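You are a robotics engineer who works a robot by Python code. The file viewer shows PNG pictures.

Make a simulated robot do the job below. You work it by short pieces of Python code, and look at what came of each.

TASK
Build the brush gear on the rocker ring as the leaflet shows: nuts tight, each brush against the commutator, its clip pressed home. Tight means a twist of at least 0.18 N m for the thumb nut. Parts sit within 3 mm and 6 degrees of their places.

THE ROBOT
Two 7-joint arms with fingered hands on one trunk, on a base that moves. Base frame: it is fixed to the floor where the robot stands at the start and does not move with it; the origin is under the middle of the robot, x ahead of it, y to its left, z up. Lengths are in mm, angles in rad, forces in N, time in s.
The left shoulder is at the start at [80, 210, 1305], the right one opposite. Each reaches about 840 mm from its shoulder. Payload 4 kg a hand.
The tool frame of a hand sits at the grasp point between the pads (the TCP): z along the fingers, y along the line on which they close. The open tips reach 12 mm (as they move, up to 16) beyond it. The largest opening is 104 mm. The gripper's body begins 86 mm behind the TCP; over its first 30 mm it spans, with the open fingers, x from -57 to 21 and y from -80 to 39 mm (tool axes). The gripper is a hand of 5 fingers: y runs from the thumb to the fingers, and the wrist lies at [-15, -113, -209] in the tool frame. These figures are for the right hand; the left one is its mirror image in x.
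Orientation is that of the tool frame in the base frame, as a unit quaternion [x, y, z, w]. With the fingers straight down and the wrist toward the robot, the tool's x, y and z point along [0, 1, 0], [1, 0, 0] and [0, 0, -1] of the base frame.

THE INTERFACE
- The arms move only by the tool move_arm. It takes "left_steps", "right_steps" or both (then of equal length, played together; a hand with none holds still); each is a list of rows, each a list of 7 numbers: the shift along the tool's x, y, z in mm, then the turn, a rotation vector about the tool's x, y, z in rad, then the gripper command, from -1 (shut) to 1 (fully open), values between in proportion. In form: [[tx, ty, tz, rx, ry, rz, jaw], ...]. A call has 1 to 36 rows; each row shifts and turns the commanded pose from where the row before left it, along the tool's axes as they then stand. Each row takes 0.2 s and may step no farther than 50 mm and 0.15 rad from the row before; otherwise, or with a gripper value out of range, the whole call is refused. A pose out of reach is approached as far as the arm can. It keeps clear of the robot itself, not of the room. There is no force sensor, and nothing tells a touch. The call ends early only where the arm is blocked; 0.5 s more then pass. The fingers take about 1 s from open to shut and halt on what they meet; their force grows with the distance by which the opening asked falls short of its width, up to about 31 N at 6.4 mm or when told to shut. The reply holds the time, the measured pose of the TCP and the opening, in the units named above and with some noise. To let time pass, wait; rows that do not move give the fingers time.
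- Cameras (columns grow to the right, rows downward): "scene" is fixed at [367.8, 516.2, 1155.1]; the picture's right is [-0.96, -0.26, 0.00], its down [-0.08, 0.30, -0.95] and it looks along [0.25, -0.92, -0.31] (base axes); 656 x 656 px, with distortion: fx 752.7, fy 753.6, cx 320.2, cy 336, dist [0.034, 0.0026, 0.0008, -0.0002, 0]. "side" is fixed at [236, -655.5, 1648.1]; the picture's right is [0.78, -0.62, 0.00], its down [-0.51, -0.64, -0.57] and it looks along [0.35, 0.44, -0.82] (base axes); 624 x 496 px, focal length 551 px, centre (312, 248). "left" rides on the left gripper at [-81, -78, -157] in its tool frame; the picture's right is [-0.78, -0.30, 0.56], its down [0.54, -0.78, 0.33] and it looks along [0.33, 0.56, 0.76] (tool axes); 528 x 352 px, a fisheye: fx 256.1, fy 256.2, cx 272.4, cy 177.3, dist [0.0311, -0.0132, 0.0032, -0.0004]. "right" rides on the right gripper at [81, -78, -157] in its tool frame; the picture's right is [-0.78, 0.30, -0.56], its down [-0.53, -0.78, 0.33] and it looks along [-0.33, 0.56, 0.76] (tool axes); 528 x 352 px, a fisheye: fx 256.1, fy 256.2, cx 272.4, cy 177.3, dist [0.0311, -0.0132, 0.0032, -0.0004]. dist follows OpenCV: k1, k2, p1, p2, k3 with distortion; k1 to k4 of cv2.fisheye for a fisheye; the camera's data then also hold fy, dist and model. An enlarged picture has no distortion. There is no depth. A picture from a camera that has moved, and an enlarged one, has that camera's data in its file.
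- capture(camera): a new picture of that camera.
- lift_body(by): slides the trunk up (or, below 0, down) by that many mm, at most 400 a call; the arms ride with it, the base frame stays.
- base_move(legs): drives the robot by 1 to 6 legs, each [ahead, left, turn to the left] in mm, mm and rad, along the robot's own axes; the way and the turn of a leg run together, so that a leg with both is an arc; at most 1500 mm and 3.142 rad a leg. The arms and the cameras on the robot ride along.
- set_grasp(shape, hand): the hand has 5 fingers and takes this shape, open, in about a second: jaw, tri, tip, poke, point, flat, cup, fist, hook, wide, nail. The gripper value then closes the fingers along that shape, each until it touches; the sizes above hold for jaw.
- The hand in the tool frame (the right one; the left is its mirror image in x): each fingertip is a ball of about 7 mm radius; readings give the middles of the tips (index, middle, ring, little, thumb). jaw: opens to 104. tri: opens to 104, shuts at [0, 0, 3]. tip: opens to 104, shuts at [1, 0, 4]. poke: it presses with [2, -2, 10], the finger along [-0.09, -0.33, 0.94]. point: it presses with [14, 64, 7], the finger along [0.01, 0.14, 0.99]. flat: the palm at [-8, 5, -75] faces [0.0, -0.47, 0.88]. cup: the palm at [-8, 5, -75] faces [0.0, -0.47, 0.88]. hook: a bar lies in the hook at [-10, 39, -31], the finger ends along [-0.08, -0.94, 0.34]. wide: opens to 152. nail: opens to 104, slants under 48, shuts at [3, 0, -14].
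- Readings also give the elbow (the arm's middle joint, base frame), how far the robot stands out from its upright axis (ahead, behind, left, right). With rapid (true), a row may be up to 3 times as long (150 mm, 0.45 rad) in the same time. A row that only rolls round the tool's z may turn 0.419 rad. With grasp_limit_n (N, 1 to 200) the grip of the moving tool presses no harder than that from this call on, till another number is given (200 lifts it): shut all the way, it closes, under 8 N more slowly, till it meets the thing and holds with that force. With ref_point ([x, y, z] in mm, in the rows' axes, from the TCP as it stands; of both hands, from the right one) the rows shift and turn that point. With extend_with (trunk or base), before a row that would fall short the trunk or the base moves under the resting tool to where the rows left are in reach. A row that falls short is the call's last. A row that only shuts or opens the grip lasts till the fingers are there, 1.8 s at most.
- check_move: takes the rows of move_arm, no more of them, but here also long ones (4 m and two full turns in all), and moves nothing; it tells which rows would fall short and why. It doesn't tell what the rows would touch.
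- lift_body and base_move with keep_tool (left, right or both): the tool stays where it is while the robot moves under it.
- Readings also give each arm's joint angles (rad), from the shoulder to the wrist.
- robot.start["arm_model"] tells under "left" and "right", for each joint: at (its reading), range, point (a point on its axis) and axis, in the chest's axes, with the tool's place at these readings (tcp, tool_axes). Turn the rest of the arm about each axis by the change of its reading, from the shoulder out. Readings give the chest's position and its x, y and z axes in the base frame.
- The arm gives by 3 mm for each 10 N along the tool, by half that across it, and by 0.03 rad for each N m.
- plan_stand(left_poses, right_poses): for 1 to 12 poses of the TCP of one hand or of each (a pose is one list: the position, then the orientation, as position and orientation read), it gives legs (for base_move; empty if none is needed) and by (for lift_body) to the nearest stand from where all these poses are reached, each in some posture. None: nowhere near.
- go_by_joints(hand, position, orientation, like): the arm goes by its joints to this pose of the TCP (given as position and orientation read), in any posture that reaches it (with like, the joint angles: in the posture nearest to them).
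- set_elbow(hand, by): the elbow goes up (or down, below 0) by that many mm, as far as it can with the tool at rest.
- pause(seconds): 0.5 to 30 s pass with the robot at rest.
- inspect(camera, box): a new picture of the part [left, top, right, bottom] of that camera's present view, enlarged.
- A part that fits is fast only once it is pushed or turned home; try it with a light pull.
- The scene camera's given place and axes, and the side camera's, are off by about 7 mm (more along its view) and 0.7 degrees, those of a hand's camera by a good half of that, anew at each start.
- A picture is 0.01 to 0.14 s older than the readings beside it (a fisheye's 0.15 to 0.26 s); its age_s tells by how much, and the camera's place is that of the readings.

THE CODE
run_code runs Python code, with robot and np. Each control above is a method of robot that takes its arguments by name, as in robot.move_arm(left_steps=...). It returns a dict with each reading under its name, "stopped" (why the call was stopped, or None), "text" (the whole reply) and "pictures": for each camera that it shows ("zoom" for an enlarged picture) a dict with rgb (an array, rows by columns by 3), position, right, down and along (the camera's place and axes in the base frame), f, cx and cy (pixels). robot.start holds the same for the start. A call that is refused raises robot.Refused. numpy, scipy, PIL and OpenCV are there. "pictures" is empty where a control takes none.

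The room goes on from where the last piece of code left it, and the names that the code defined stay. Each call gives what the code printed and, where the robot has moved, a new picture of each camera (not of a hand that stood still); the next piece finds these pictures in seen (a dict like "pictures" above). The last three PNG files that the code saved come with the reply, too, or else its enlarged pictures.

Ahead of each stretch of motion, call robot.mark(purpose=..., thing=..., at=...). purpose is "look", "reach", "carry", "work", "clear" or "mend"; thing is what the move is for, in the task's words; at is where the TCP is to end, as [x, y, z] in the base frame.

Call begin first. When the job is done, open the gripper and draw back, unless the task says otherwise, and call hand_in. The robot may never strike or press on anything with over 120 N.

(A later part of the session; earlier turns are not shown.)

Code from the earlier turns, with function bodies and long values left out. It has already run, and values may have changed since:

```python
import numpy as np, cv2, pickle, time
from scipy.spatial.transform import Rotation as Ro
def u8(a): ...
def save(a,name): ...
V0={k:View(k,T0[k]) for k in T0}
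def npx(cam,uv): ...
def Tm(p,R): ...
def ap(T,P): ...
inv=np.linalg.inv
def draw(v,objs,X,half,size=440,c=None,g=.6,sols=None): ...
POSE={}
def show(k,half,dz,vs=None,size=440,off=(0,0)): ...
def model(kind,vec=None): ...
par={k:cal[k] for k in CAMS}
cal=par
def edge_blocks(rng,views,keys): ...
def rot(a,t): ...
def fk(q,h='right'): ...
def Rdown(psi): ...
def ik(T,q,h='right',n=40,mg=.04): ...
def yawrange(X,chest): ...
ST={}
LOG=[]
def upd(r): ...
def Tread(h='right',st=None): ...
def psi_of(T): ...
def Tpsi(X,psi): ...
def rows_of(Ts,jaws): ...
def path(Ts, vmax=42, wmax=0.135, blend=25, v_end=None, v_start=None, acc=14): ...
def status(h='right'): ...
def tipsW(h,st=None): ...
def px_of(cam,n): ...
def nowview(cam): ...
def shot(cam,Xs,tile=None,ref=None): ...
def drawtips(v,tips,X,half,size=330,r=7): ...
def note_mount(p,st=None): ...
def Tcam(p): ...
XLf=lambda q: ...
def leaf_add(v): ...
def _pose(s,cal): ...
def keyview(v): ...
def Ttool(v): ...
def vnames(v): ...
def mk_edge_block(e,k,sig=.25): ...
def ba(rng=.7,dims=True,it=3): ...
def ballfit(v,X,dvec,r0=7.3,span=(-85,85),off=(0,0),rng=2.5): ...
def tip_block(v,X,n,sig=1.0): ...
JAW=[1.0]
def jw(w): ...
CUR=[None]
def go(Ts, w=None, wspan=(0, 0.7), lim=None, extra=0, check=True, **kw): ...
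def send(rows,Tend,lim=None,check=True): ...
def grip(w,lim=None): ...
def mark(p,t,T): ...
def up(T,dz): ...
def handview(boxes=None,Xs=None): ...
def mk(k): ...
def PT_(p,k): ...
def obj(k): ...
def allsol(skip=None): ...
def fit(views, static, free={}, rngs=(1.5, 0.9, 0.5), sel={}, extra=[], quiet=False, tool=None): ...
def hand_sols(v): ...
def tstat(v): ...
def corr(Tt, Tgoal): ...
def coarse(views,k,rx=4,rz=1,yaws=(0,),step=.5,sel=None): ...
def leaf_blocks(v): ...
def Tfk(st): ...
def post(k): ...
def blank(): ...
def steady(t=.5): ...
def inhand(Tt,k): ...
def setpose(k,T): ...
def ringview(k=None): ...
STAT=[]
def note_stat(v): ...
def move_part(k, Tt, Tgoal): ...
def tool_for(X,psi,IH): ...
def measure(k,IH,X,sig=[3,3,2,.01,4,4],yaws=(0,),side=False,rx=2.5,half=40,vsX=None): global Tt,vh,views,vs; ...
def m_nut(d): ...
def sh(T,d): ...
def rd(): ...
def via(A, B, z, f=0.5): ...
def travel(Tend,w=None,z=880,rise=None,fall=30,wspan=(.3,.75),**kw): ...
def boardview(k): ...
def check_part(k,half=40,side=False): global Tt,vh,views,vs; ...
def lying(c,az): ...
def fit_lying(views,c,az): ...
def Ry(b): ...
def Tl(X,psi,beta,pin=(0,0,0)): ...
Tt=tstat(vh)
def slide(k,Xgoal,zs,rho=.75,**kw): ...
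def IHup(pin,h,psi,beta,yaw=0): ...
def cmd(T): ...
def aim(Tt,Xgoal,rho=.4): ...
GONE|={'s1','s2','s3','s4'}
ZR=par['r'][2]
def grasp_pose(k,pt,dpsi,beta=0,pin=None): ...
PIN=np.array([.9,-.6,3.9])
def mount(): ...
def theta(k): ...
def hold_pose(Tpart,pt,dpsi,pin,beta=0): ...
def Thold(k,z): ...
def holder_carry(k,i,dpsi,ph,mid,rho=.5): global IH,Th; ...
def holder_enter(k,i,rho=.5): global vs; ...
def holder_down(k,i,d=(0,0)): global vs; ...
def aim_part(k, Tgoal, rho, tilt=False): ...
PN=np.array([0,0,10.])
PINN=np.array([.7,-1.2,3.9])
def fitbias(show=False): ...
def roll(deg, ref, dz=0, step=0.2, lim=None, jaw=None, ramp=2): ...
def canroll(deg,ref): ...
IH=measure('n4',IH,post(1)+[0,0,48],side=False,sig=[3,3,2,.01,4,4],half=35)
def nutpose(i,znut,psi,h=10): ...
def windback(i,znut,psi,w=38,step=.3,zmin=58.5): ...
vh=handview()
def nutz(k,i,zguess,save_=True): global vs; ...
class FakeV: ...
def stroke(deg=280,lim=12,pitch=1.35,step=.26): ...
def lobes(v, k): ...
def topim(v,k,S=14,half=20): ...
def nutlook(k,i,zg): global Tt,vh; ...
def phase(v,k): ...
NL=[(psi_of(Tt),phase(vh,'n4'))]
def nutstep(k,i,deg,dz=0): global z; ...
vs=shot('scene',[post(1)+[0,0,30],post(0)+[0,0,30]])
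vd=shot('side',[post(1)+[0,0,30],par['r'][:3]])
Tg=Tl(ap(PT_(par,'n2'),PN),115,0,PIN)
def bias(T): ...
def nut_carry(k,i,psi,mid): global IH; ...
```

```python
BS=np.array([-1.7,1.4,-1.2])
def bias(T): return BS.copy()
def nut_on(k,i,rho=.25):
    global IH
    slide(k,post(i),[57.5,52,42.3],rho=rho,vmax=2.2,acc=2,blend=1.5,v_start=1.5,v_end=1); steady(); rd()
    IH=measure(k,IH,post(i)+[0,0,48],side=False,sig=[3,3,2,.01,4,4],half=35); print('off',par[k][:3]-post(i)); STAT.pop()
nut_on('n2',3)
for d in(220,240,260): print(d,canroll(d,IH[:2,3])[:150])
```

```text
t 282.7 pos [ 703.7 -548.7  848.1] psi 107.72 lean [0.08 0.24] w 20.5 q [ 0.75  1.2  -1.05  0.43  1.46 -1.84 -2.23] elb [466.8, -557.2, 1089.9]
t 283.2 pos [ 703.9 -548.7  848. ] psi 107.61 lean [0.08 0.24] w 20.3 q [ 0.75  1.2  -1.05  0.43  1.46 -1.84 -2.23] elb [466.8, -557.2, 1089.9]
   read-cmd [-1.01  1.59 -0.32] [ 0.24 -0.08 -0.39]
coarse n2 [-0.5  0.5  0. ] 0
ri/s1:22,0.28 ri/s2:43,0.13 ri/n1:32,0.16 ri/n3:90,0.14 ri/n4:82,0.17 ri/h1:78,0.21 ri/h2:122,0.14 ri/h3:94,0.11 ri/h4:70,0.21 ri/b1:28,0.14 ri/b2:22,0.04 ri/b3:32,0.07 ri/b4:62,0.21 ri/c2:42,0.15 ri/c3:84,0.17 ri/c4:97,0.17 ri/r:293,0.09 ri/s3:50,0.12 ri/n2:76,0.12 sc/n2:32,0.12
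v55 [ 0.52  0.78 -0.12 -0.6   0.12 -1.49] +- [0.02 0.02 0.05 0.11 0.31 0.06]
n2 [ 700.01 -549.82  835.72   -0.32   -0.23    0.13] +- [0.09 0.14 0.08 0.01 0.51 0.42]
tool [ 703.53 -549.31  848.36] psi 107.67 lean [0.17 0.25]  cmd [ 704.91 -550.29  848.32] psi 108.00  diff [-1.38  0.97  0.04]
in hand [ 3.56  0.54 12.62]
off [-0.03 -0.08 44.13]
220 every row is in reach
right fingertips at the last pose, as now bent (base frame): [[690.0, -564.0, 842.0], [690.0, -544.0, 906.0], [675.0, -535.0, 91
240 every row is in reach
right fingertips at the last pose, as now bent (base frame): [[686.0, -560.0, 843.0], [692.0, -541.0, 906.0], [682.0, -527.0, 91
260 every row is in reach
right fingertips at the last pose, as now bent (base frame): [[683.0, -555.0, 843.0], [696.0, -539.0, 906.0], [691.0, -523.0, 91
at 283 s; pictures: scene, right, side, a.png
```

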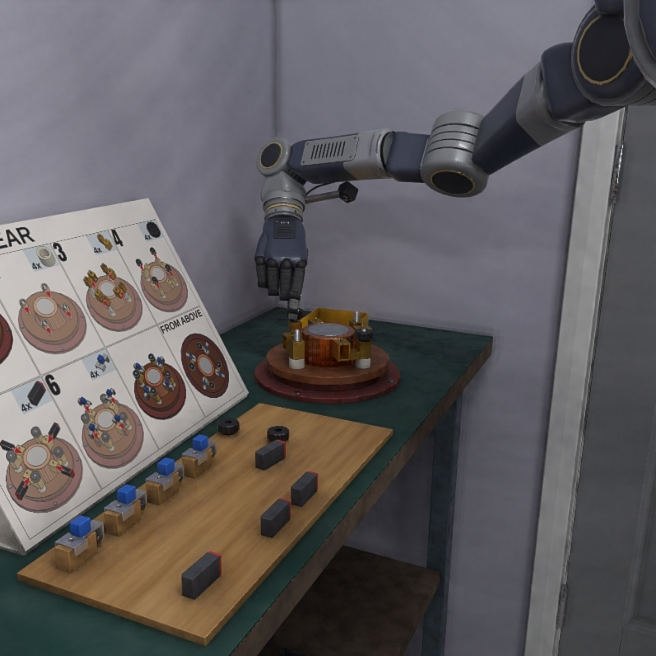

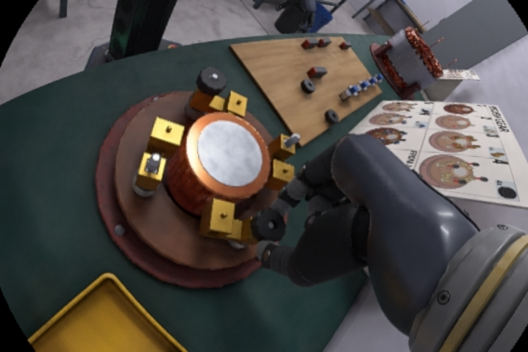

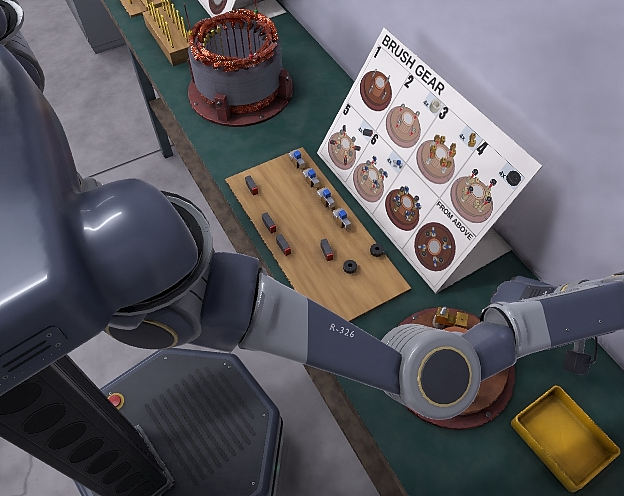

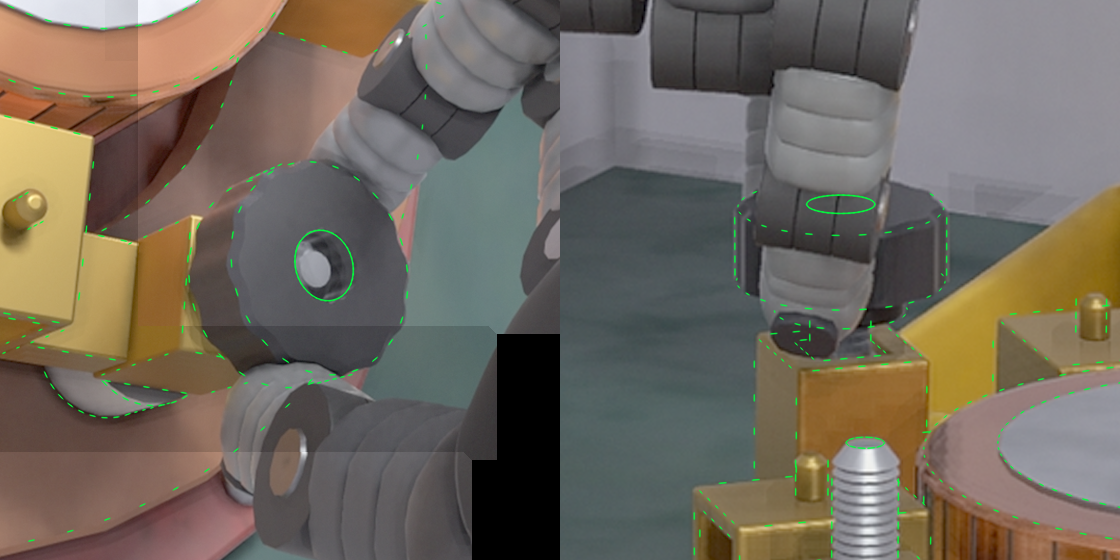

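```python
mark('work','thumb nut',CUR[0])
roll(255,[3.2,.3],dz=.6,step=.26); print(ST['right_fingertips'][0],ST['right_fingertips'][4])
z=nutz('n2',3,43.5)
```

```text
t 287.8 pos [ 696.5 -548.5  847.1] psi -147.49 lean [-0.26  0.01] w 20.7 q [ 0.07  0.94  0.41  0.76 -0.88 -2.02  2.07] elb [507.9, -366.0, 1011.1]
   read-cmd [-3.79 -0.35 -0.62] [ 0.01  0.26 -0.49]
[0.2, 16.0, 3.2] [-1.9, -17.3, 3.7]
nut z 43.44 64 [-0. -0.]
at 288 s; pictures: scene, right, side, a.png
```

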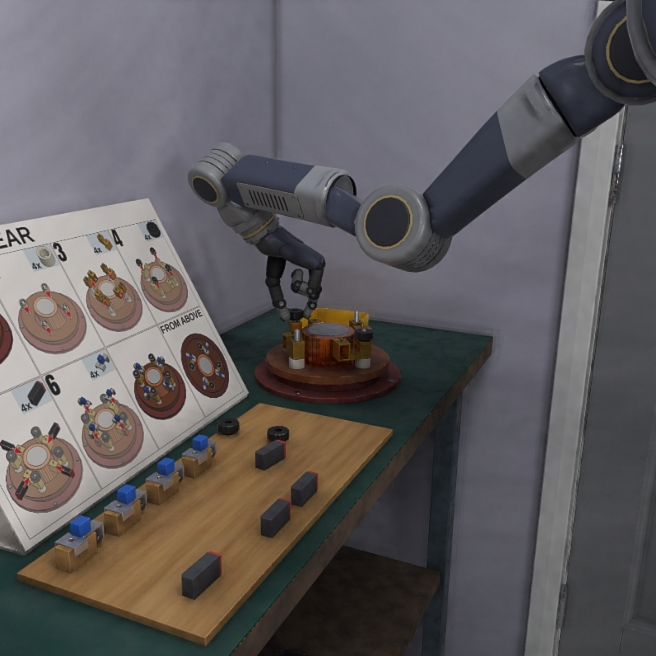

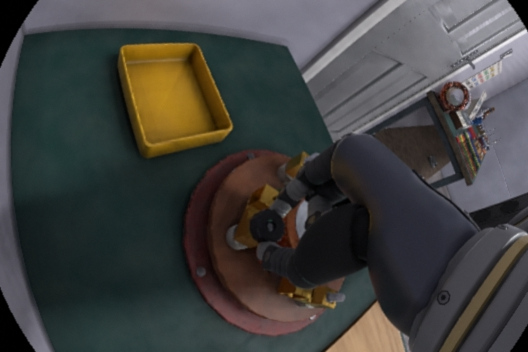

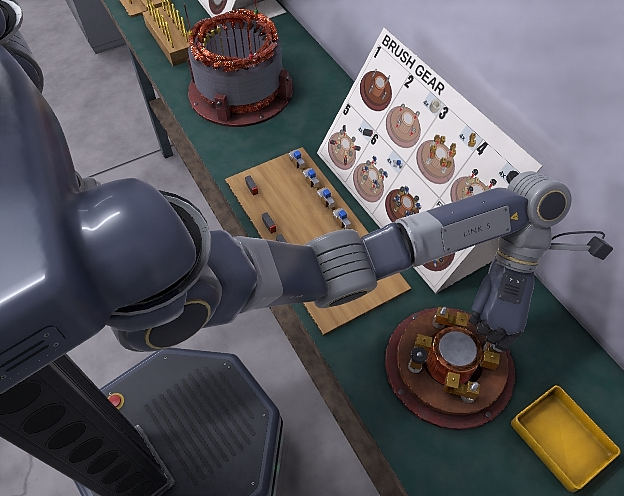

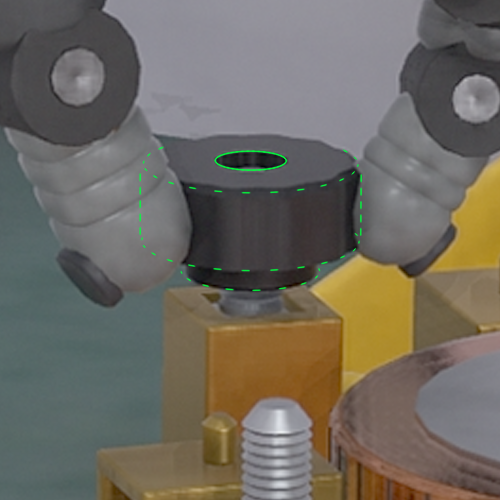

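```python
def windback(i,znut,psi,w=38,step=.32,zmin=59.5):
    a=psi_of(CUR[0])
    while a>psi: a-=360
    tot=np.radians(psi-a); Tend=nutpose(i,znut,psi); zhi=max(ZR+zmin-BS[2],Tend[2,3]+1.5)
    n=int(np.ceil(tot/step))+1; wt=np.minimum(1,np.minimum(np.arange(1,n+1),np.arange(n,0,-1))/2); s=np.cumsum(wt)/wt.sum()
    P=[CUR[0]]
    for f in np.r_[0,s]:
        T=nutpose(i,znut,a+(psi-a)*f); T[2,3]=zhi; P.append(T)
    rows=[[0,0,0,0,0,0,jw(w)]]+rows_of(P,[jw(w)]*len(P))
    send(rows,P[-1]); return Tend
def take(Tend,lim,w=12):
    send(rows_of([CUR[0],Tend],[JAW[0]])+[[0,0,0,0,0,0,JAW[0]],[0,0,0,0,0,0,jw(w)]],Tend,lim); rd()
def cycle(k,i,z,psi,deg):
    take(windback(i,z+.3,psi),12); roll(deg,[.8,-.9],dz=1.25*deg/360,step=.28); print(ST['right_fingertips'][0],ST['right_fingertips'][4])
    z2=nutz(k,i,z-1.25*deg/360); assert z-z2>.6*1.25*deg/360; return z2
z=cycle('n2',3,z,108,255)
```

```text
t 292.5 pos [ 699.9 -548.4  852.3] psi 107.83 lean [-0.15  0.21] w 39.9 q [ 0.6   1.09 -0.17  0.46  0.61 -2.01 -2.31] elb [487.6, -503.8, 1049.4]
t 294.0 pos [ 699.3 -549.9  848.6] psi 107.61 lean [-0.13  0.1 ] w 25.0 q [ 0.6   1.09 -0.17  0.46  0.61 -2.   -2.31] elb [487.1, -504.5, 1047.9]
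   read-cmd [-3.02  0.42 -1.83] [ 0.1   0.13 -0.39]
t 297.8 pos [ 698.7 -548.9  848.7] psi -147.49 lean [-0.37 -0.19] w 22.7 q [ 0.09  0.94  0.39  0.75 -0.87 -2.02  2.08] elb [510.6, -367.6, 1016.5]
   read-cmd [-1.95  2.35 -0.84] [-0.19  0.37 -0.49]
[0.3, 16.8, 3.9] [0.8, -18.7, 3.7]
nut z 42.52 61 [-0.05 -0.01]
at 298 s; pictures: scene, side, a.png
```

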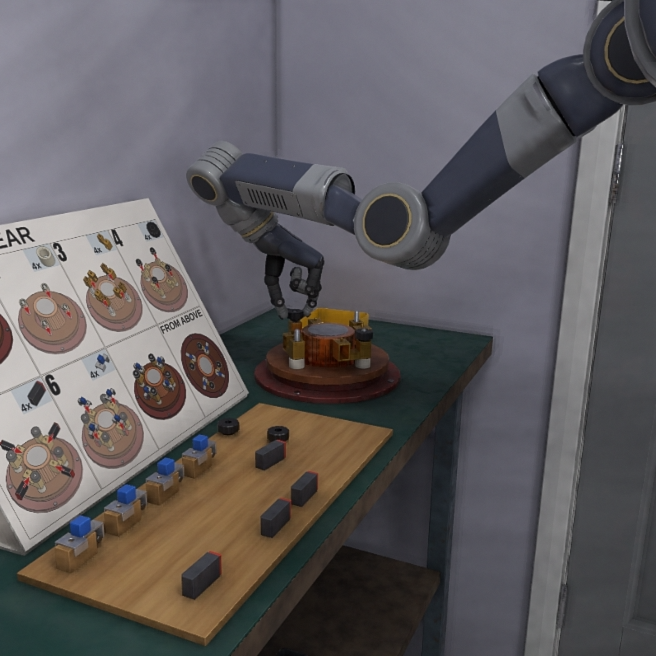

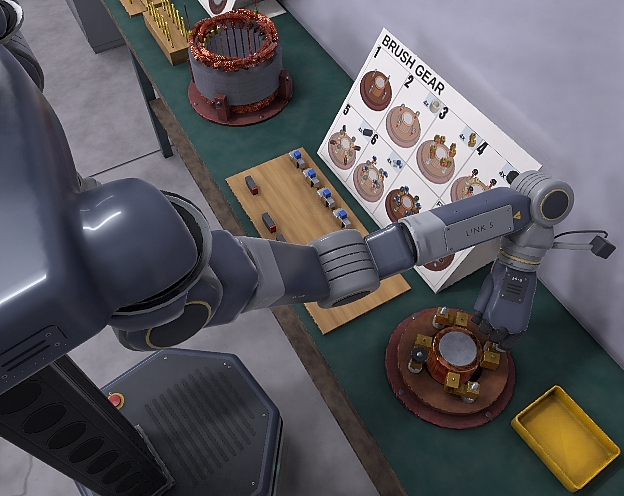

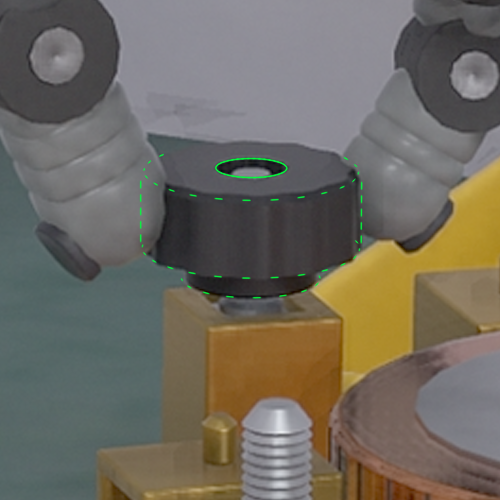

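```python
for s_ in range(3): z=cycle('n2',3,z,108,255)
```

```text
t 302.4 pos [ 699.5 -551.3  850.9] psi 107.38 lean [-0.18  0.44] w 38.8 q [ 0.59  1.09 -0.13  0.45  0.58 -2.01 -2.31] elb [489.4, -502.3, 1049.0]
t 304.0 pos [ 700.7 -550.2  847.6] psi 107.14 lean [-0.15  0.21] w 24.5 q [ 0.59  1.09 -0.13  0.44  0.58 -2.   -2.31] elb [489.4, -502.3, 1049.0]
   read-cmd [-1.62  0.12 -1.91] [ 0.21  0.15 -0.86]
t 307.8 pos [ 699.2 -550.   846.9] psi -147.64 lean [-0.31 -0.09] w 22.9 q [ 0.07  0.94  0.41  0.75 -0.89 -2.01  2.07] elb [508.7, -368.2, 1014.3]
   read-cmd [-1.45  1.25 -1.73] [-0.09  0.31 -0.64]
[0.9, 16.5, 3.4] [0.3, -19.3, 2.9]
nut z 41.68 64 [-0.04 -0.  ]
t 312.5 pos [ 700.3 -550.3  850.7] psi 107.38 lean [-0.13  0.1 ] w 40.6 q [ 0.59  1.08 -0.12  0.46  0.57 -2.01 -2.31] elb [488.6, -501.6, 1044.5]
t 314.2 pos [ 701.  -550.1  847.3] psi 107.13 lean [-0.24  0.08] w 26.5 q [ 0.59  1.08 -0.12  0.45  0.57 -2.   -2.31] elb [488.0, -503.2, 1048.4]
   read-cmd [-1.32  0.22 -1.37] [ 0.08  0.24 -0.86]
t 318.0 pos [ 698.6 -551.3  846.3] psi -147.64 lean [-0.46  0.12] w 26.5 q [ 0.07  0.95  0.43  0.74 -0.9  -2.01  2.07] elb [511.1, -369.3, 1017.2]
   read-cmd [-2.05 -0.05 -1.48] [ 0.12  0.46 -0.64]
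[0.6, 16.6, 3.9] [-0.5, -18.7, 1.9]
nut z 40.81 60 [-0.08 -0.01]
t 322.4 pos [ 699.3 -551.8  849.4] psi 107.13 lean [-0.37  0.18] w 38.9 q [ 0.6   1.09 -0.14  0.46  0.58 -2.01 -2.31] elb [490.8, -501.6, 1047.0]
t 323.9 pos [ 699.3 -550.3  844.4] psi 106.91 lean [-0.28  0.31] w 22.8 q [ 0.6   1.08 -0.14  0.45  0.58 -2.   -2.31] elb [489.3, -501.4, 1047.3]
   read-cmd [-3.02  0.02 -3.4 ] [ 0.3   0.28 -1.09]
t 327.7 pos [ 698.9 -550.5  844.1] psi -147.80 lean [-0.32 -0.35] w 20.7 q [ 0.08  0.94  0.41  0.74 -0.89 -2.01  2.08] elb [508.9, -364.5, 1012.0]
   read-cmd [-1.75  0.75 -2.81] [-0.35  0.32 -0.8 ]
[-0.3, 16.0, 4.0] [-0.1, -18.3, 3.0]
nut z 39.94 61 [-0.02 -0.  ]
at 328 s; pictures: scene, right, side, a.png
```

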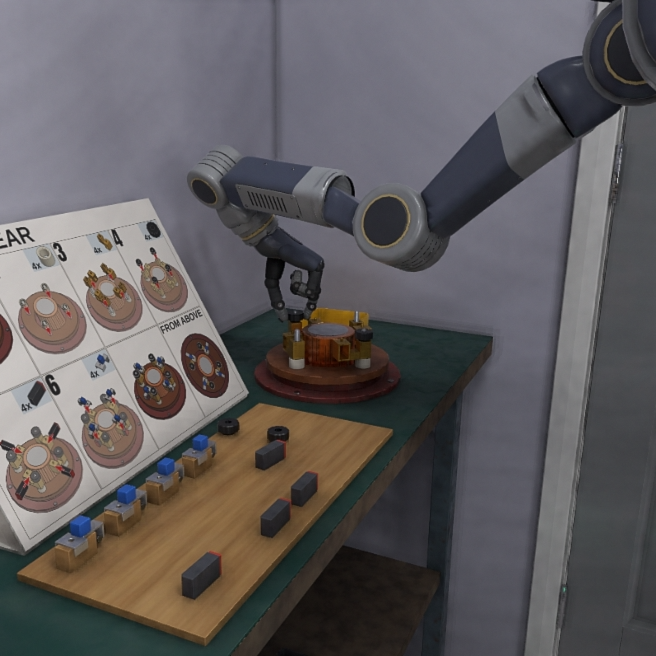

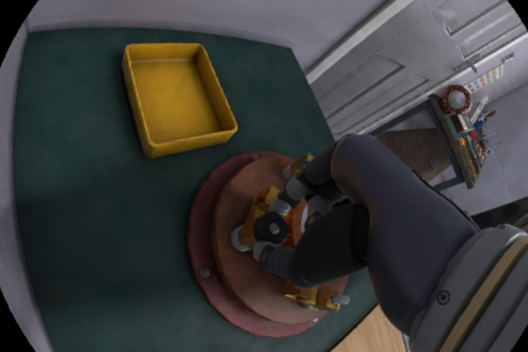

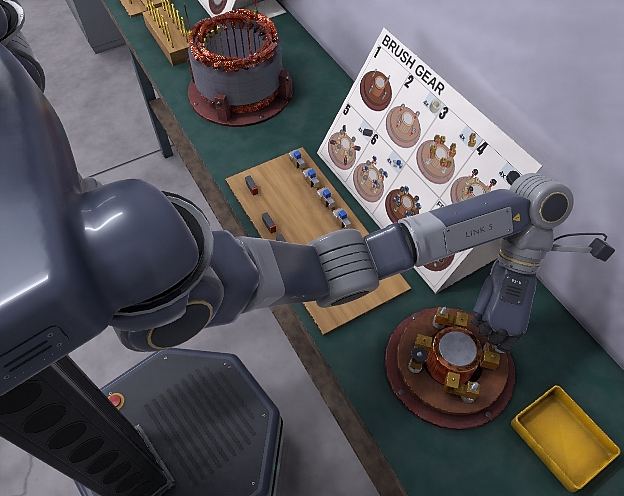

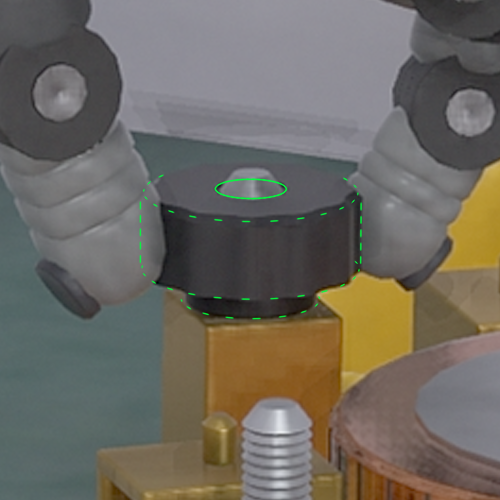

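```python
BS=np.array([-1.8,1.1,-2.0])
def final_start(k,i,psi,deg):
    global z,NL
    take(windback(i,z+.3,psi),25,w=10); roll(deg,[.8,-.9],dz=.4,step=.2)
    z=nutlook(k,i,z-.35); NL=[(psi_of(Tt),phase(vh,k))]; print(NL,'yaw lag %.2f'%(psi_of(Tt)-psi_of(CUR[0])))
final_start('n2',3,108,140)
ims=[topim(vh,'n2'),nutstep('n2',3,22)]
save(np.hstack(ims),'a.png')
```

```text
t 332.3 pos [ 698.5 -549.8  848.7] psi 107.25 lean [-0.36  0.06] w 36.8 q [ 0.59  1.08 -0.12  0.47  0.57 -2.02 -2.31] elb [486.7, -502.2, 1045.9]
t 334.0 pos [ 700.1 -550.4  842.4] psi 106.91 lean [-0.13  0.1 ] w 23.1 q [ 0.59  1.08 -0.13  0.45  0.57 -2.   -2.31] elb [487.1, -503.6, 1046.1]
   read-cmd [-2.32 -0.38 -5.33] [ 0.1   0.13 -1.09]
t 337.3 pos [ 701.8 -547.1  843.7] psi -32.77 lean [0.5  0.27] w 19.5 q [ 0.25  0.35  0.22  1.64 -0.12 -1.33  0.08] elb [357.9, -375.8, 914.4]
   read-cmd [-0.48  5.18 -3.63] [ 0.28 -0.5  -0.77]
t 337.8 pos [ 701.8 -547.2  843.6] psi -32.61 lean [0.24 0.52] w 19.5 q [ 0.26  0.35  0.22  1.63 -0.12 -1.33  0.08] elb [359.8, -375.0, 914.2]
nut z 39.46 51 [-0.31 -0.03]
tool [ 701.05 -548.01  843.09] psi -32.52 lean [0.12 0.23]  cmd [ 702.28 -552.28  847.33] psi -32.00  diff [-1.23  4.27 -4.24]
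tips [ 0.9 16.   3.3] [  0.2 -18.6   1.6] nut in hand [-2.24 -0.16 12.03]
[(np.float64(-32.518529569915096), (2.347934738738131, 0.31, 205))] yaw lag -0.52
t 339.3 pos [ 702.2 -549.   842.3] psi -54.72 lean [0.26 0.32] w 19.5 q [ 0.15  0.38  0.21  1.59 -0.42 -1.41  0.54] elb [369.1, -368.9, 919.6]
   read-cmd [ 0.38  3.32 -5.03] [ 0.32 -0.26 -0.72]
t 339.8 pos [ 702.2 -548.9  842.3] psi -54.62 lean [0.29 0.21] w 19.5 q [ 0.15  0.38  0.21  1.59 -0.42 -1.41  0.54] elb [369.1, -368.9, 919.6]
nut z 39.47 26 [-0.24 -0.02]
tool [ 701.59 -548.42  843.85] psi -54.51 lean [0.3  0.16]  cmd [ 701.82 -552.32  847.33] psi -54.00  diff [-0.23  3.91 -3.47]
tips [ 0.9 16.   3.3] [  0.2 -18.6   1.6] nut in hand [-2.31  0.05 12.78]
>>> hand 22.0 nut(mod30) 21.7 (10.614673657219878, 0.28, 281) yaw lag -0.51
at 340 s; pictures: scene, right, side, a.png
```

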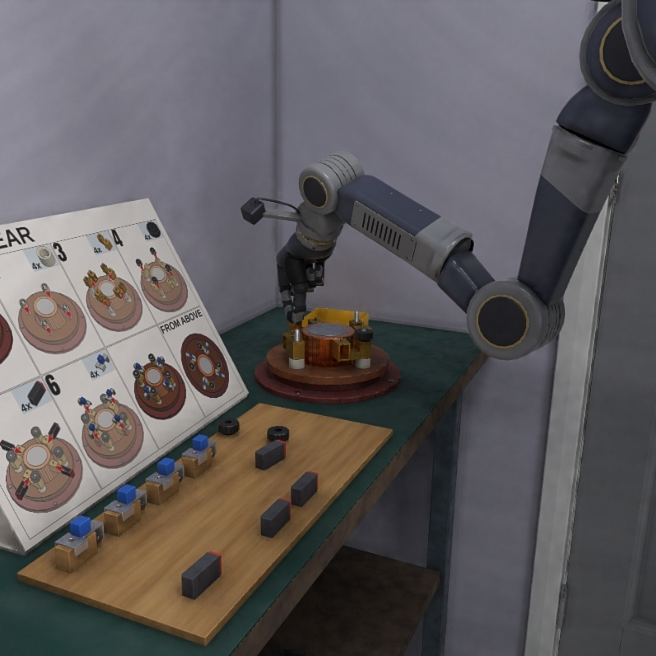

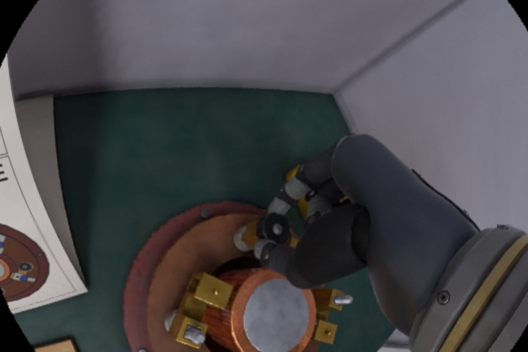

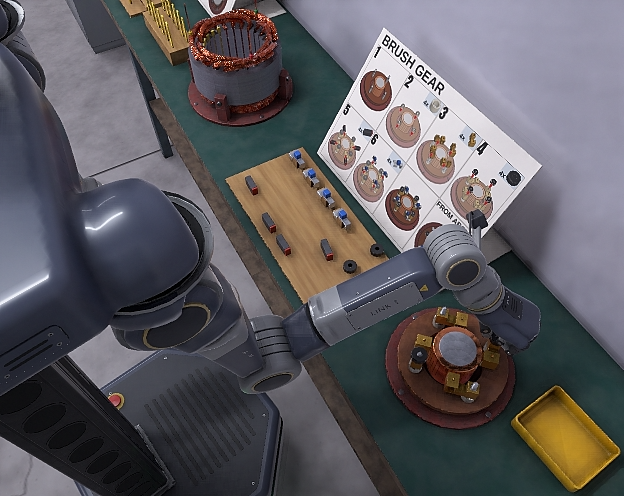

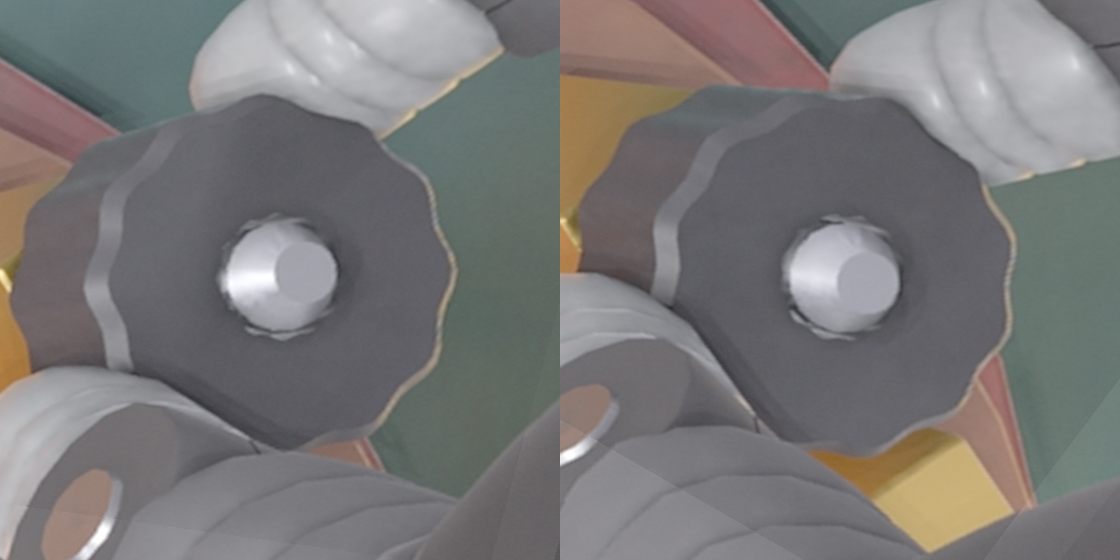

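```python
def nutstep(k,i,deg,dz=0):
    global z
    ref=ap(inv(Tt),post(i)+[0,0,45])[:2]
    roll(deg,ref,dz=dz,step=.08); z=nutlook(k,i,39.5); p=phase(vh,k); a=psi_of(Tt); d=(NL[-1][1][0]-p[0]+3)%30-3
    print('>>> hand %.1f nut %.1f'%(NL[-1][0]-a,d),p,'yaw lag %.2f'%(a-psi_of(CUR[0]))); f=d/(NL[-1][0]-a); NL.append((a,p))
    return f
f=nutstep('n2',3,18,dz=1)
if f>.85: f=nutstep('n2',3,14)
save(topim(vh,'n2'),'a.png')
```

```text
t 341.1 pos [ 703.1 -549.5  844.4] psi -72.39 lean [0.3  0.28] w 19.4 q [ 0.09  0.45  0.21  1.5  -0.61 -1.53  0.87] elb [388.2, -363.0, 931.3]
   read-cmd [ 0.94  3.38 -1.93] [ 0.28 -0.3  -0.39]
t 341.6 pos [ 703.1 -549.6  844.4] psi -72.28 lean [0.44 0.18] w 19.3 q [ 0.09  0.46  0.21  1.5  -0.61 -1.53  0.87] elb [388.2, -363.0, 931.3]
nut z 39.49 26 [-0.11 -0.01]
tool [ 701.92 -549.67  843.7 ] psi -72.33 lean [0.35 0.09]  cmd [ 702.16 -552.88  846.33] psi -72.00  diff [-0.24  3.21 -2.63]
tips [ 0.9 16.   3.3] [  0.9 -17.7   2.9] nut in hand [-2.   -0.53 12.61]
>>> hand 17.8 nut 17.3 (23.294703252916573, 0.28, 234) yaw lag -0.33
t 342.9 pos [ 700.8 -551.   843. ] psi -86.45 lean [-0.01  0.23] w 19.2 q [ 0.05  0.53  0.23  1.39 -0.72 -1.64  1.1 ] elb [410.7, -358.2, 936.7]
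   read-cmd [-1.33  2.34 -3.33] [ 0.23  0.01 -0.45]
t 343.4 pos [ 700.8 -551.   843. ] psi -86.45 lean [-0.01  0.23] w 19.2 q [ 0.05  0.53  0.23  1.39 -0.72 -1.64  1.1 ] elb [410.7, -358.2, 936.7]
nut z 39.39 25 [-0.08 -0.01]
tool [ 700.7  -550.5   843.85] psi -86.33 lean [0.02 0.24]  cmd [ 702.13 -553.34  846.33] psi -86.00  diff [-1.42  2.85 -2.48]
tips [ 0.5 16.2  3.9] [ -0.3 -19.8   3.9] nut in hand [-0.7  -0.74 12.87]
>>> hand 14.0 nut 6.9 (16.376039531850587, 0.23, 157) yaw lag -0.33
at 343 s; pictures: scene, right, side, a.png
```

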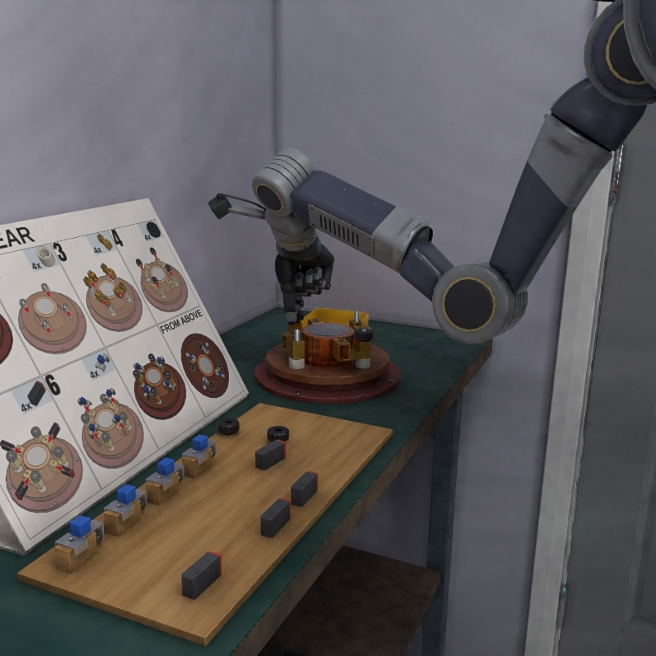

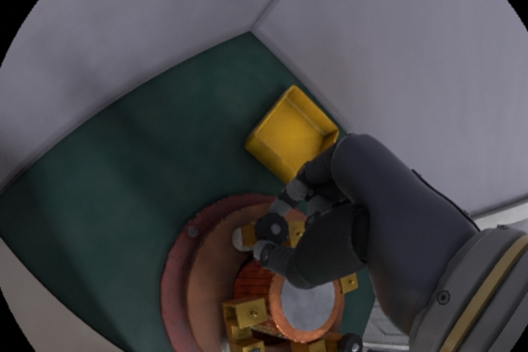

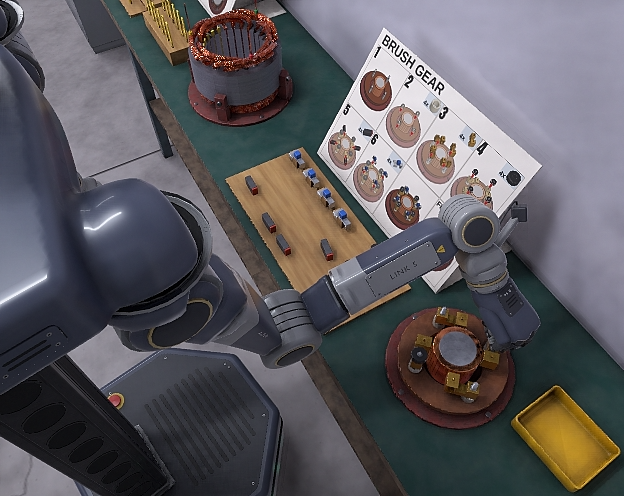

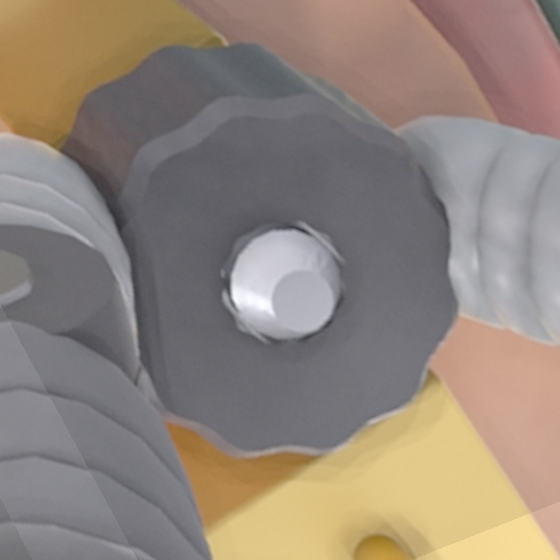

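```python
import inspect as _ins
mark('work','thumb nut',CUR[0])
f=nutstep('n2',3,11)
save(np.hstack([u8(topim(vh,'n2'))]),'a.png')
```

```text
t 344.6 pos [ 701.2 -551.1  843.1] psi -97.34 lean [0.13 0.22] w 19.1 q [ 0.04  0.6   0.24  1.29 -0.78 -1.72  1.27] elb [427.7, -356.5, 942.8]
   read-cmd [-0.78  2.36 -3.23] [ 0.22 -0.13 -0.34]
t 345.1 pos [ 700.2 -552.5  843.9] psi -97.57 lean [0.12 0.11] w 18.9 q [ 0.04  0.6   0.24  1.29 -0.78 -1.72  1.27] elb [427.7, -356.5, 942.8]
nut z 39.53 33 [-0.06 -0.  ]
tool [ 699.93 -550.74  844.11] psi -97.41 lean [0.1 0.2]  cmd [ 701.98 -553.46  846.33] psi -97.00  diff [-2.05  2.72 -2.21]
tips [ 3.2 14.1  3.7] [ -1.3 -19.1   3.1] nut in hand [-0.08 -0.95 13.  ]
>>> hand 11.1 nut 1.0 (15.340657848236326, 0.24, 153) yaw lag -0.41
at 345 s; pictures: scene, right, side, a.png
```

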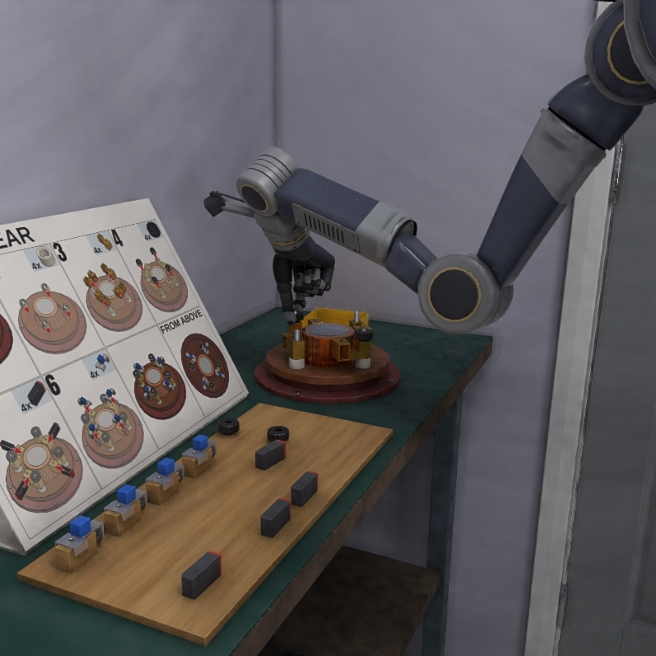

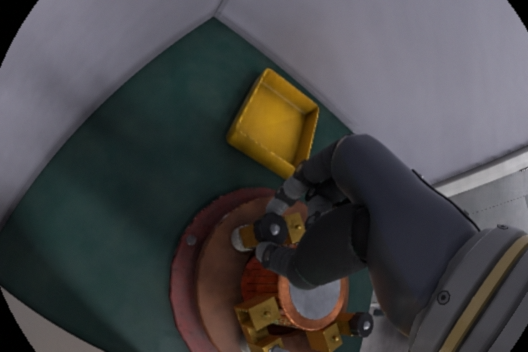

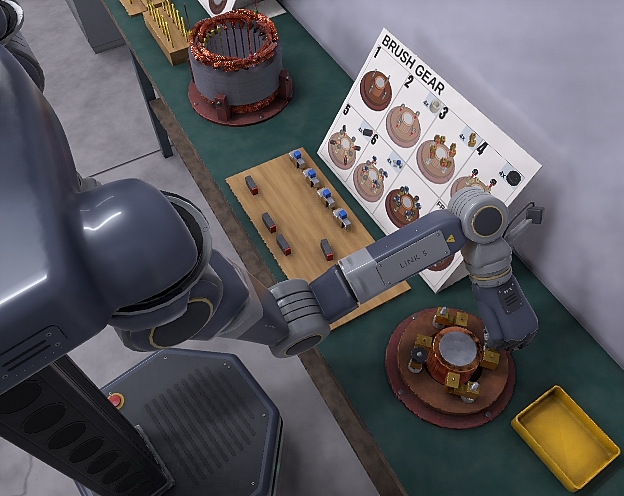

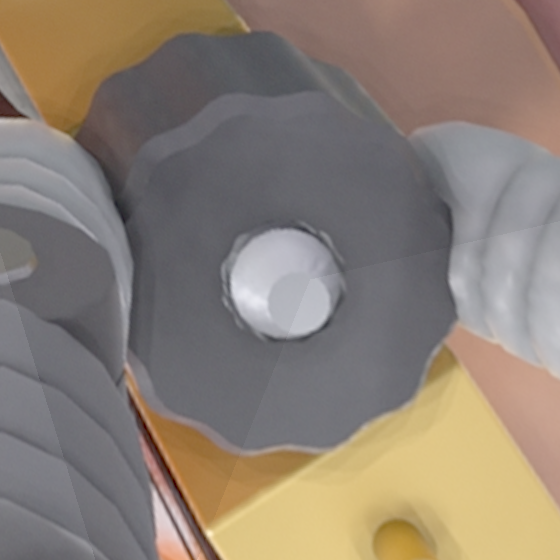

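```python
def yawmeas(k,n=3):
    out=[]
    for _ in range(n):
        v=ringview(k); fit([v],[j for j in POSE if j!=k],{},rngs=(2.5,1.2,.6),quiet=True); fit([v],list(POSE),{},rngs=(.5,),quiet=True); T=Ttool(v); out.append([psi_of(T),*T[:3,3]])
    out=np.array(out); print(np.round(out,2)); return out.mean(0),v
y1,v=yawmeas('n2'); print(y1, phase(v,'n2'))
print(ST.keys()); print(ST['right_fingertips'])
print(len(LOG), LOG[-1].keys() if isinstance(LOG[-1],dict) else type(LOG[-1]))
for L_ in LOG[-40:]:
    try: print(round(L_['time'],1), np.round(L_['right_fingertips'][0],1), np.round(L_['right_fingertips'][4],1), L_['right_width'])
    except Exception as e: print(e); break
```

```text
[[ -97.41  699.93 -550.73  844.14]
 [ -97.41  699.92 -550.74  844.13]
 [ -97.41  699.92 -550.73  844.13]]
[ -97.41  699.92 -550.73  844.13] (16.173009456817567, 0.25, 149)
dict_keys(['stopped', 't', 'left_position', 'left_orientation', 'left_width', 'left_shape', 'left_fingertips', 'left_joint angles', 'left_elbow', 'right_position', 'right_orientation', 'right_width', 'right_shape', 'right_fingertips', 'right_joint angles', 'right_elbow', 'trunk travel left (down, up)', 'robot x, y, heading', 'stands out', 'chest position', 'chest axes', 'arm_model', "left joints allow a turn about the tool's z of", "right joints allow a turn about the tool's z of"])
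[[3.2, 14.1, 3.7], [-7.9, -1.5, -58.6], [-24.4, -4.9, -64.9], [-36.7, -6.5, -69.5], [-1.3, -19.1, 3.1]]
171 dict_keys(['stopped', 't', 'left_position', 'left_orientation', 'left_width', 'left_shape', 'left_fingertips', 'left_joint angles', 'left_elbow', 'right_position', 'right_orientation', 'right_width', 'right_shape', 'right_fingertips', 'right_joint angles', 'right_elbow', 'trunk travel left (down, up)', 'robot x, y, heading', 'stands out', 'chest position', 'chest axes'])
'time'
at 345 s; pictures: 1174_zoom.png, 1175_zoom.png, 1176_zoom.png
```

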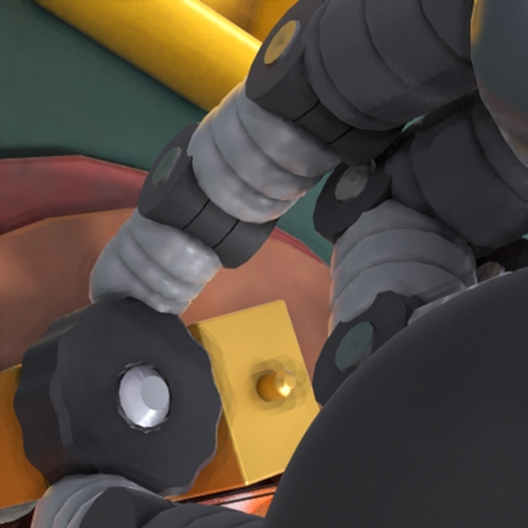

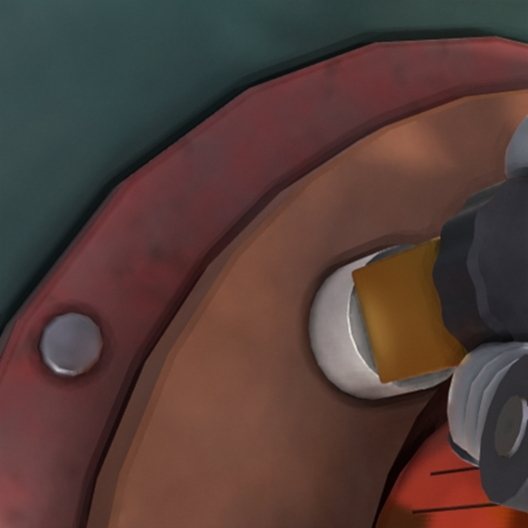

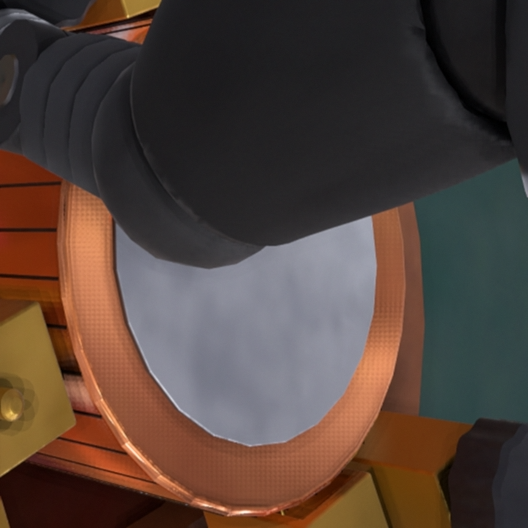

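```python
for L_ in LOG[-75:]:
    try:
        T_=Tm(L_['right_position'],Ro.from_quat(L_['right_orientation']).as_matrix())
        print(round(L_['t'],1), 'psi %.1f'%psi_of(T_), np.round(L_['right_fingertips'][0],1), np.round(L_['right_fingertips'][4],1), L_['right_width'])
    except Exception as e: print(e); break
```

```text
170.1 psi 109.9 [ 0.3 17.1  2.9] [  0.7 -19.6   3.3] 23.3
171.0 psi 109.9 [ 0.3 17.1  2.9] [  0.3 -19.    2.6] 23.4
171.5 psi 109.9 [ 0.3 17.1  2.9] [  0.3 -19.    2.6] 23.4
172.6 psi 109.9 [ 0.3 17.1  2.9] [  0.3 -19.    2.6] 23.4
173.1 psi 109.9 [ 0.3 17.1  2.9] [  0.3 -19.    2.6] 23.3
174.0 psi 109.9 [ 0.4 17.5  4.4] [ -0.1 -18.2   2.9] 23.5
174.5 psi 109.9 [ 0.4 17.5  4.4] [ -0.1 -18.2   2.9] 23.5
177.1 psi 14.7 [ 0.4 17.5  4.4] [ -0.1 -18.2   2.9] 23.5
177.6 psi 14.9 [ 0.4 17.5  4.4] [ -0.1 -18.2   2.9] 23.5
182.0 psi -150.3 [ 1.  17.5  3.4] [  1.3 -18.2   1.9] 22.6
182.5 psi -150.3 [ 1.  17.5  3.4] [  2.2 -17.8   2.3] 22.7
184.8 psi -150.3 [-0.4 25.9  3.8] [ -0.6 -27.5   2.6] 38.2
191.9 psi 129.8 [-0.4 25.9  3.8] [ -0.6 -27.5   2.6] 38.3
193.4 psi 129.9 [ 1.1 16.7  4.6] [  0.7 -19.9   2. ] 21.9
199.0 psi -150.7 [ 1.2 17.9  4.2] [  0.8 -18.7   1.9] 20.7
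201.3 psi -150.3 [ 0.  26.4  4.1] [  0.3 -27.6   3.1] 38.6
207.4 psi 129.9 [ 0.  26.4  4.1] [  0.2 -27.3   2. ] 40.4
209.1 psi 129.6 [-0.2 17.4  3.7] [ -0.3 -17.7   2.4] 21.3
214.6 psi -150.3 [-0.3 16.7  3.7] [  1.4 -18.7   2.5] 22.8
216.1 psi -150.2 [-0.5 25.9  5. ] [  0.6 -26.6   2.9] 38.4
222.9 psi 129.7 [-0.5 25.9  5. ] [  0.6 -26.6   2.9] 38.5
224.4 psi 129.7 [ 0.3 17.9  4.3] [ -0.4 -20.2   2.9] 24.0
230.1 psi -150.4 [-0.4 18.3  4.7] [  0.7 -18.7   3.2] 22.7
231.7 psi -150.3 [-0.1 26.2  4.3] [ -0.6 -26.3   3.2] 37.9
237.7 psi 129.9 [-0.1 26.2  4.3] [ -0.3 -27.6   2.6] 38.2
239.2 psi 129.6 [ 0.1 16.   4.2] [ -0.1 -21.2   2.4] 21.2
244.8 psi -150.7 [ 0.1 16.   4.2] [  1.  -19.    3.2] 20.4
246.2 psi -150.8 [-0.5 26.8  4.1] [ -0.7 -27.2   2.7] 38.4
252.6 psi 119.3 [-0.5 26.8  4.1] [ -0.2 -28.2   3.7] 38.7
254.1 psi 119.2 [ 0.5 14.9  4.3] [  0.4 -19.6   2.8] 17.0
254.6 psi 119.2 [ 0.5 14.9  4.3] [  0.4 -19.6   2.8] 17.0
257.0 psi 44.7 [ 0.5 14.9  4.3] [ -3.5 -18.5   3.6] 16.5
257.5 psi 44.7 [ 0.5 14.9  4.3] [ -2.  -19.    2.5] 16.5
259.0 psi 25.2 [-0.1 16.   4.1] [ -1.1 -19.    2.7] 16.5
259.5 psi 25.2 [-0.1 16.   4.1] [ -1.1 -19.    2.7] 16.5
261.0 psi 3.2 [ 0.  15.1  4.2] [ -1.6 -19.2   2.8] 16.6
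261.5 psi 3.2 [ 0.  15.1  4.2] [ -1.  -19.2   3.7] 16.6
263.1 psi -21.2 [ 0.  15.1  4.2] [ -2.  -17.5   2.1] 16.3
263.6 psi -21.2 [ 0.  15.1  4.2] [ -1.6 -18.2   3. ] 16.2
265.8 psi -46.5 [2.3 5.7 2.9] [-5.3  6.6 -3.9] 3.9
266.3 psi -46.5 [2.3 5.7 2.9] [-4.7  7.3 -5.1] 4.0
268.7 psi -45.4 [ 3.6 -8.2 -0.7] [-7.   6.2  0.1] 0.0
274.1 psi 114.6 [ 0.7 26.4  3.8] [ -0.2 -27.6   2.9] 38.4
274.6 psi 114.6 [ 0.7 26.4  3.8] [ -0.2 -27.6   2.9] 38.4
275.7 psi 114.6 [ 0.7 26.4  3.8] [ -0.2 -27.6   2.9] 38.4
276.6 psi 114.6 [ 0.2 18.5  3.3] [ -1.4 -22.8   3.7] 23.0
280.0 psi 107.6 [ 0.2 16.7  3.9] [ -2.  -19.    2.2] 21.5
280.5 psi 107.7 [ 0.2 16.7  3.9] [ -2.  -19.    2.2] 21.5
282.7 psi 107.7 [ 0.2 16.7  3.9] [ -1.  -17.9   2.6] 20.5
283.2 psi 107.6 [ 0.2 16.7  3.9] [ -0.9 -17.    3. ] 20.3
287.8 psi -147.5 [ 0.2 16.   3.2] [ -1.9 -17.3   3.7] 20.7
292.5 psi 107.8 [ 0.2 25.9  4.5] [ -0.7 -27.4   3.7] 39.9
294.0 psi 107.6 [ 0.4 17.   3. ] [  0.2 -19.7   2.3] 25.0
297.8 psi -147.5 [ 0.3 16.8  3.9] [  0.8 -18.7   3.7] 22.7
302.4 psi 107.4 [ 0.6 26.3  3.6] [ -0.9 -27.4   3.1] 38.8
304.0 psi 107.1 [-0.2 17.4  3. ] [  0.3 -19.3   2.9] 24.5
307.8 psi -147.6 [ 0.9 16.5  3.4] [  0.3 -19.3   2.9] 22.9
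312.5 psi 107.4 [ 0.8 25.7  4.6] [ -0.6 -27.    3.2] 40.6
314.2 psi 107.1 [ 1.3 18.   3.1] [  0.4 -18.1   1.7] 26.5
318.0 psi -147.6 [ 0.6 16.6  3.9] [ -0.5 -18.7   1.9] 26.5
322.4 psi 107.1 [ 0.7 25.4  4.2] [ -0.4 -26.    2.9] 38.9
323.9 psi 106.9 [ 0.  16.9  4. ] [ -0.4 -18.    2.8] 22.8
327.7 psi -147.8 [-0.3 16.   4. ] [ -0.1 -18.3   3. ] 20.7
332.3 psi 107.2 [ 0.3 25.4  4.3] [  0.1 -26.8   3.3] 36.8
334.0 psi 106.9 [ 5.7 15.5  3.6] [ -0.2 -17.7   2.8] 23.1
337.3 psi -32.8 [ 0.9 16.   3.3] [  0.2 -18.6   1.6] 19.5
337.8 psi -32.6 [ 0.9 16.   3.3] [  0.2 -18.6   1.6] 19.5
339.3 psi -54.7 [ 0.9 16.   3.3] [  0.2 -18.6   1.6] 19.5
339.8 psi -54.6 [ 0.9 16.   3.3] [  0.2 -18.6   1.6] 19.5
341.1 psi -72.4 [ 0.9 16.   3.3] [  0.9 -17.7   2.8] 19.4
341.6 psi -72.3 [ 0.9 16.   3.3] [  0.9 -17.7   2.9] 19.3
342.9 psi -86.4 [ 0.5 16.2  3.9] [ -0.3 -19.8   3.9] 19.2
343.4 psi -86.4 [ 0.5 16.2  3.9] [ -0.3 -19.8   3.9] 19.2
344.6 psi -97.3 [ 0.7 15.   3.4] [ -3.1 -19.2   3.1] 19.1
345.1 psi -97.6 [ 3.2 14.1  3.7] [ -1.3 -19.1   3.1] 18.9
at 345 s; pictures: none, as the robot has not moved
```

```python
mark('clear','thumb nut',CUR[0])
grip(38); steady()
y2,v=yawmeas('n2',2); print(y2-y1, phase(v,'n2'))
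print('torque est',np.radians(y1[0]-y2[0])/.03)
```

```text
t 346.6 pos [ 698.2 -552.7  844.1] psi -97.68 lean [-0.34  0.14] w 39.7 q [ 0.04  0.6   0.24  1.29 -0.79 -1.73  1.27] elb [432.2, -357.8, 944.5]
tips [[0.3, 26.1, 4.2], [-9.4, -3.7, -46.7], [-25.0, -7.0, -56.0], [-37.0, -7.6, -63.2], [0.4, -28.0, 2.8]]
t 347.1 pos [ 698.2 -552.7  844.1] psi -97.68 lean [-0.34  0.14] w 39.6 q [ 0.04  0.6   0.24  1.29 -0.79 -1.73  1.27] elb [432.2, -357.8, 944.5]
[[ -97.67  698.94 -552.08  844.49]
 [ -97.68  698.94 -552.08  844.49]]
[-0.26 -0.98 -1.34  0.36] (18.61686950404212, 0.29, 241)
torque est 0.15341381805836266
at 347 s; pictures: scene, right, side, 1194_zoom.png, 1195_zoom.png, 1196_zoom.png
```

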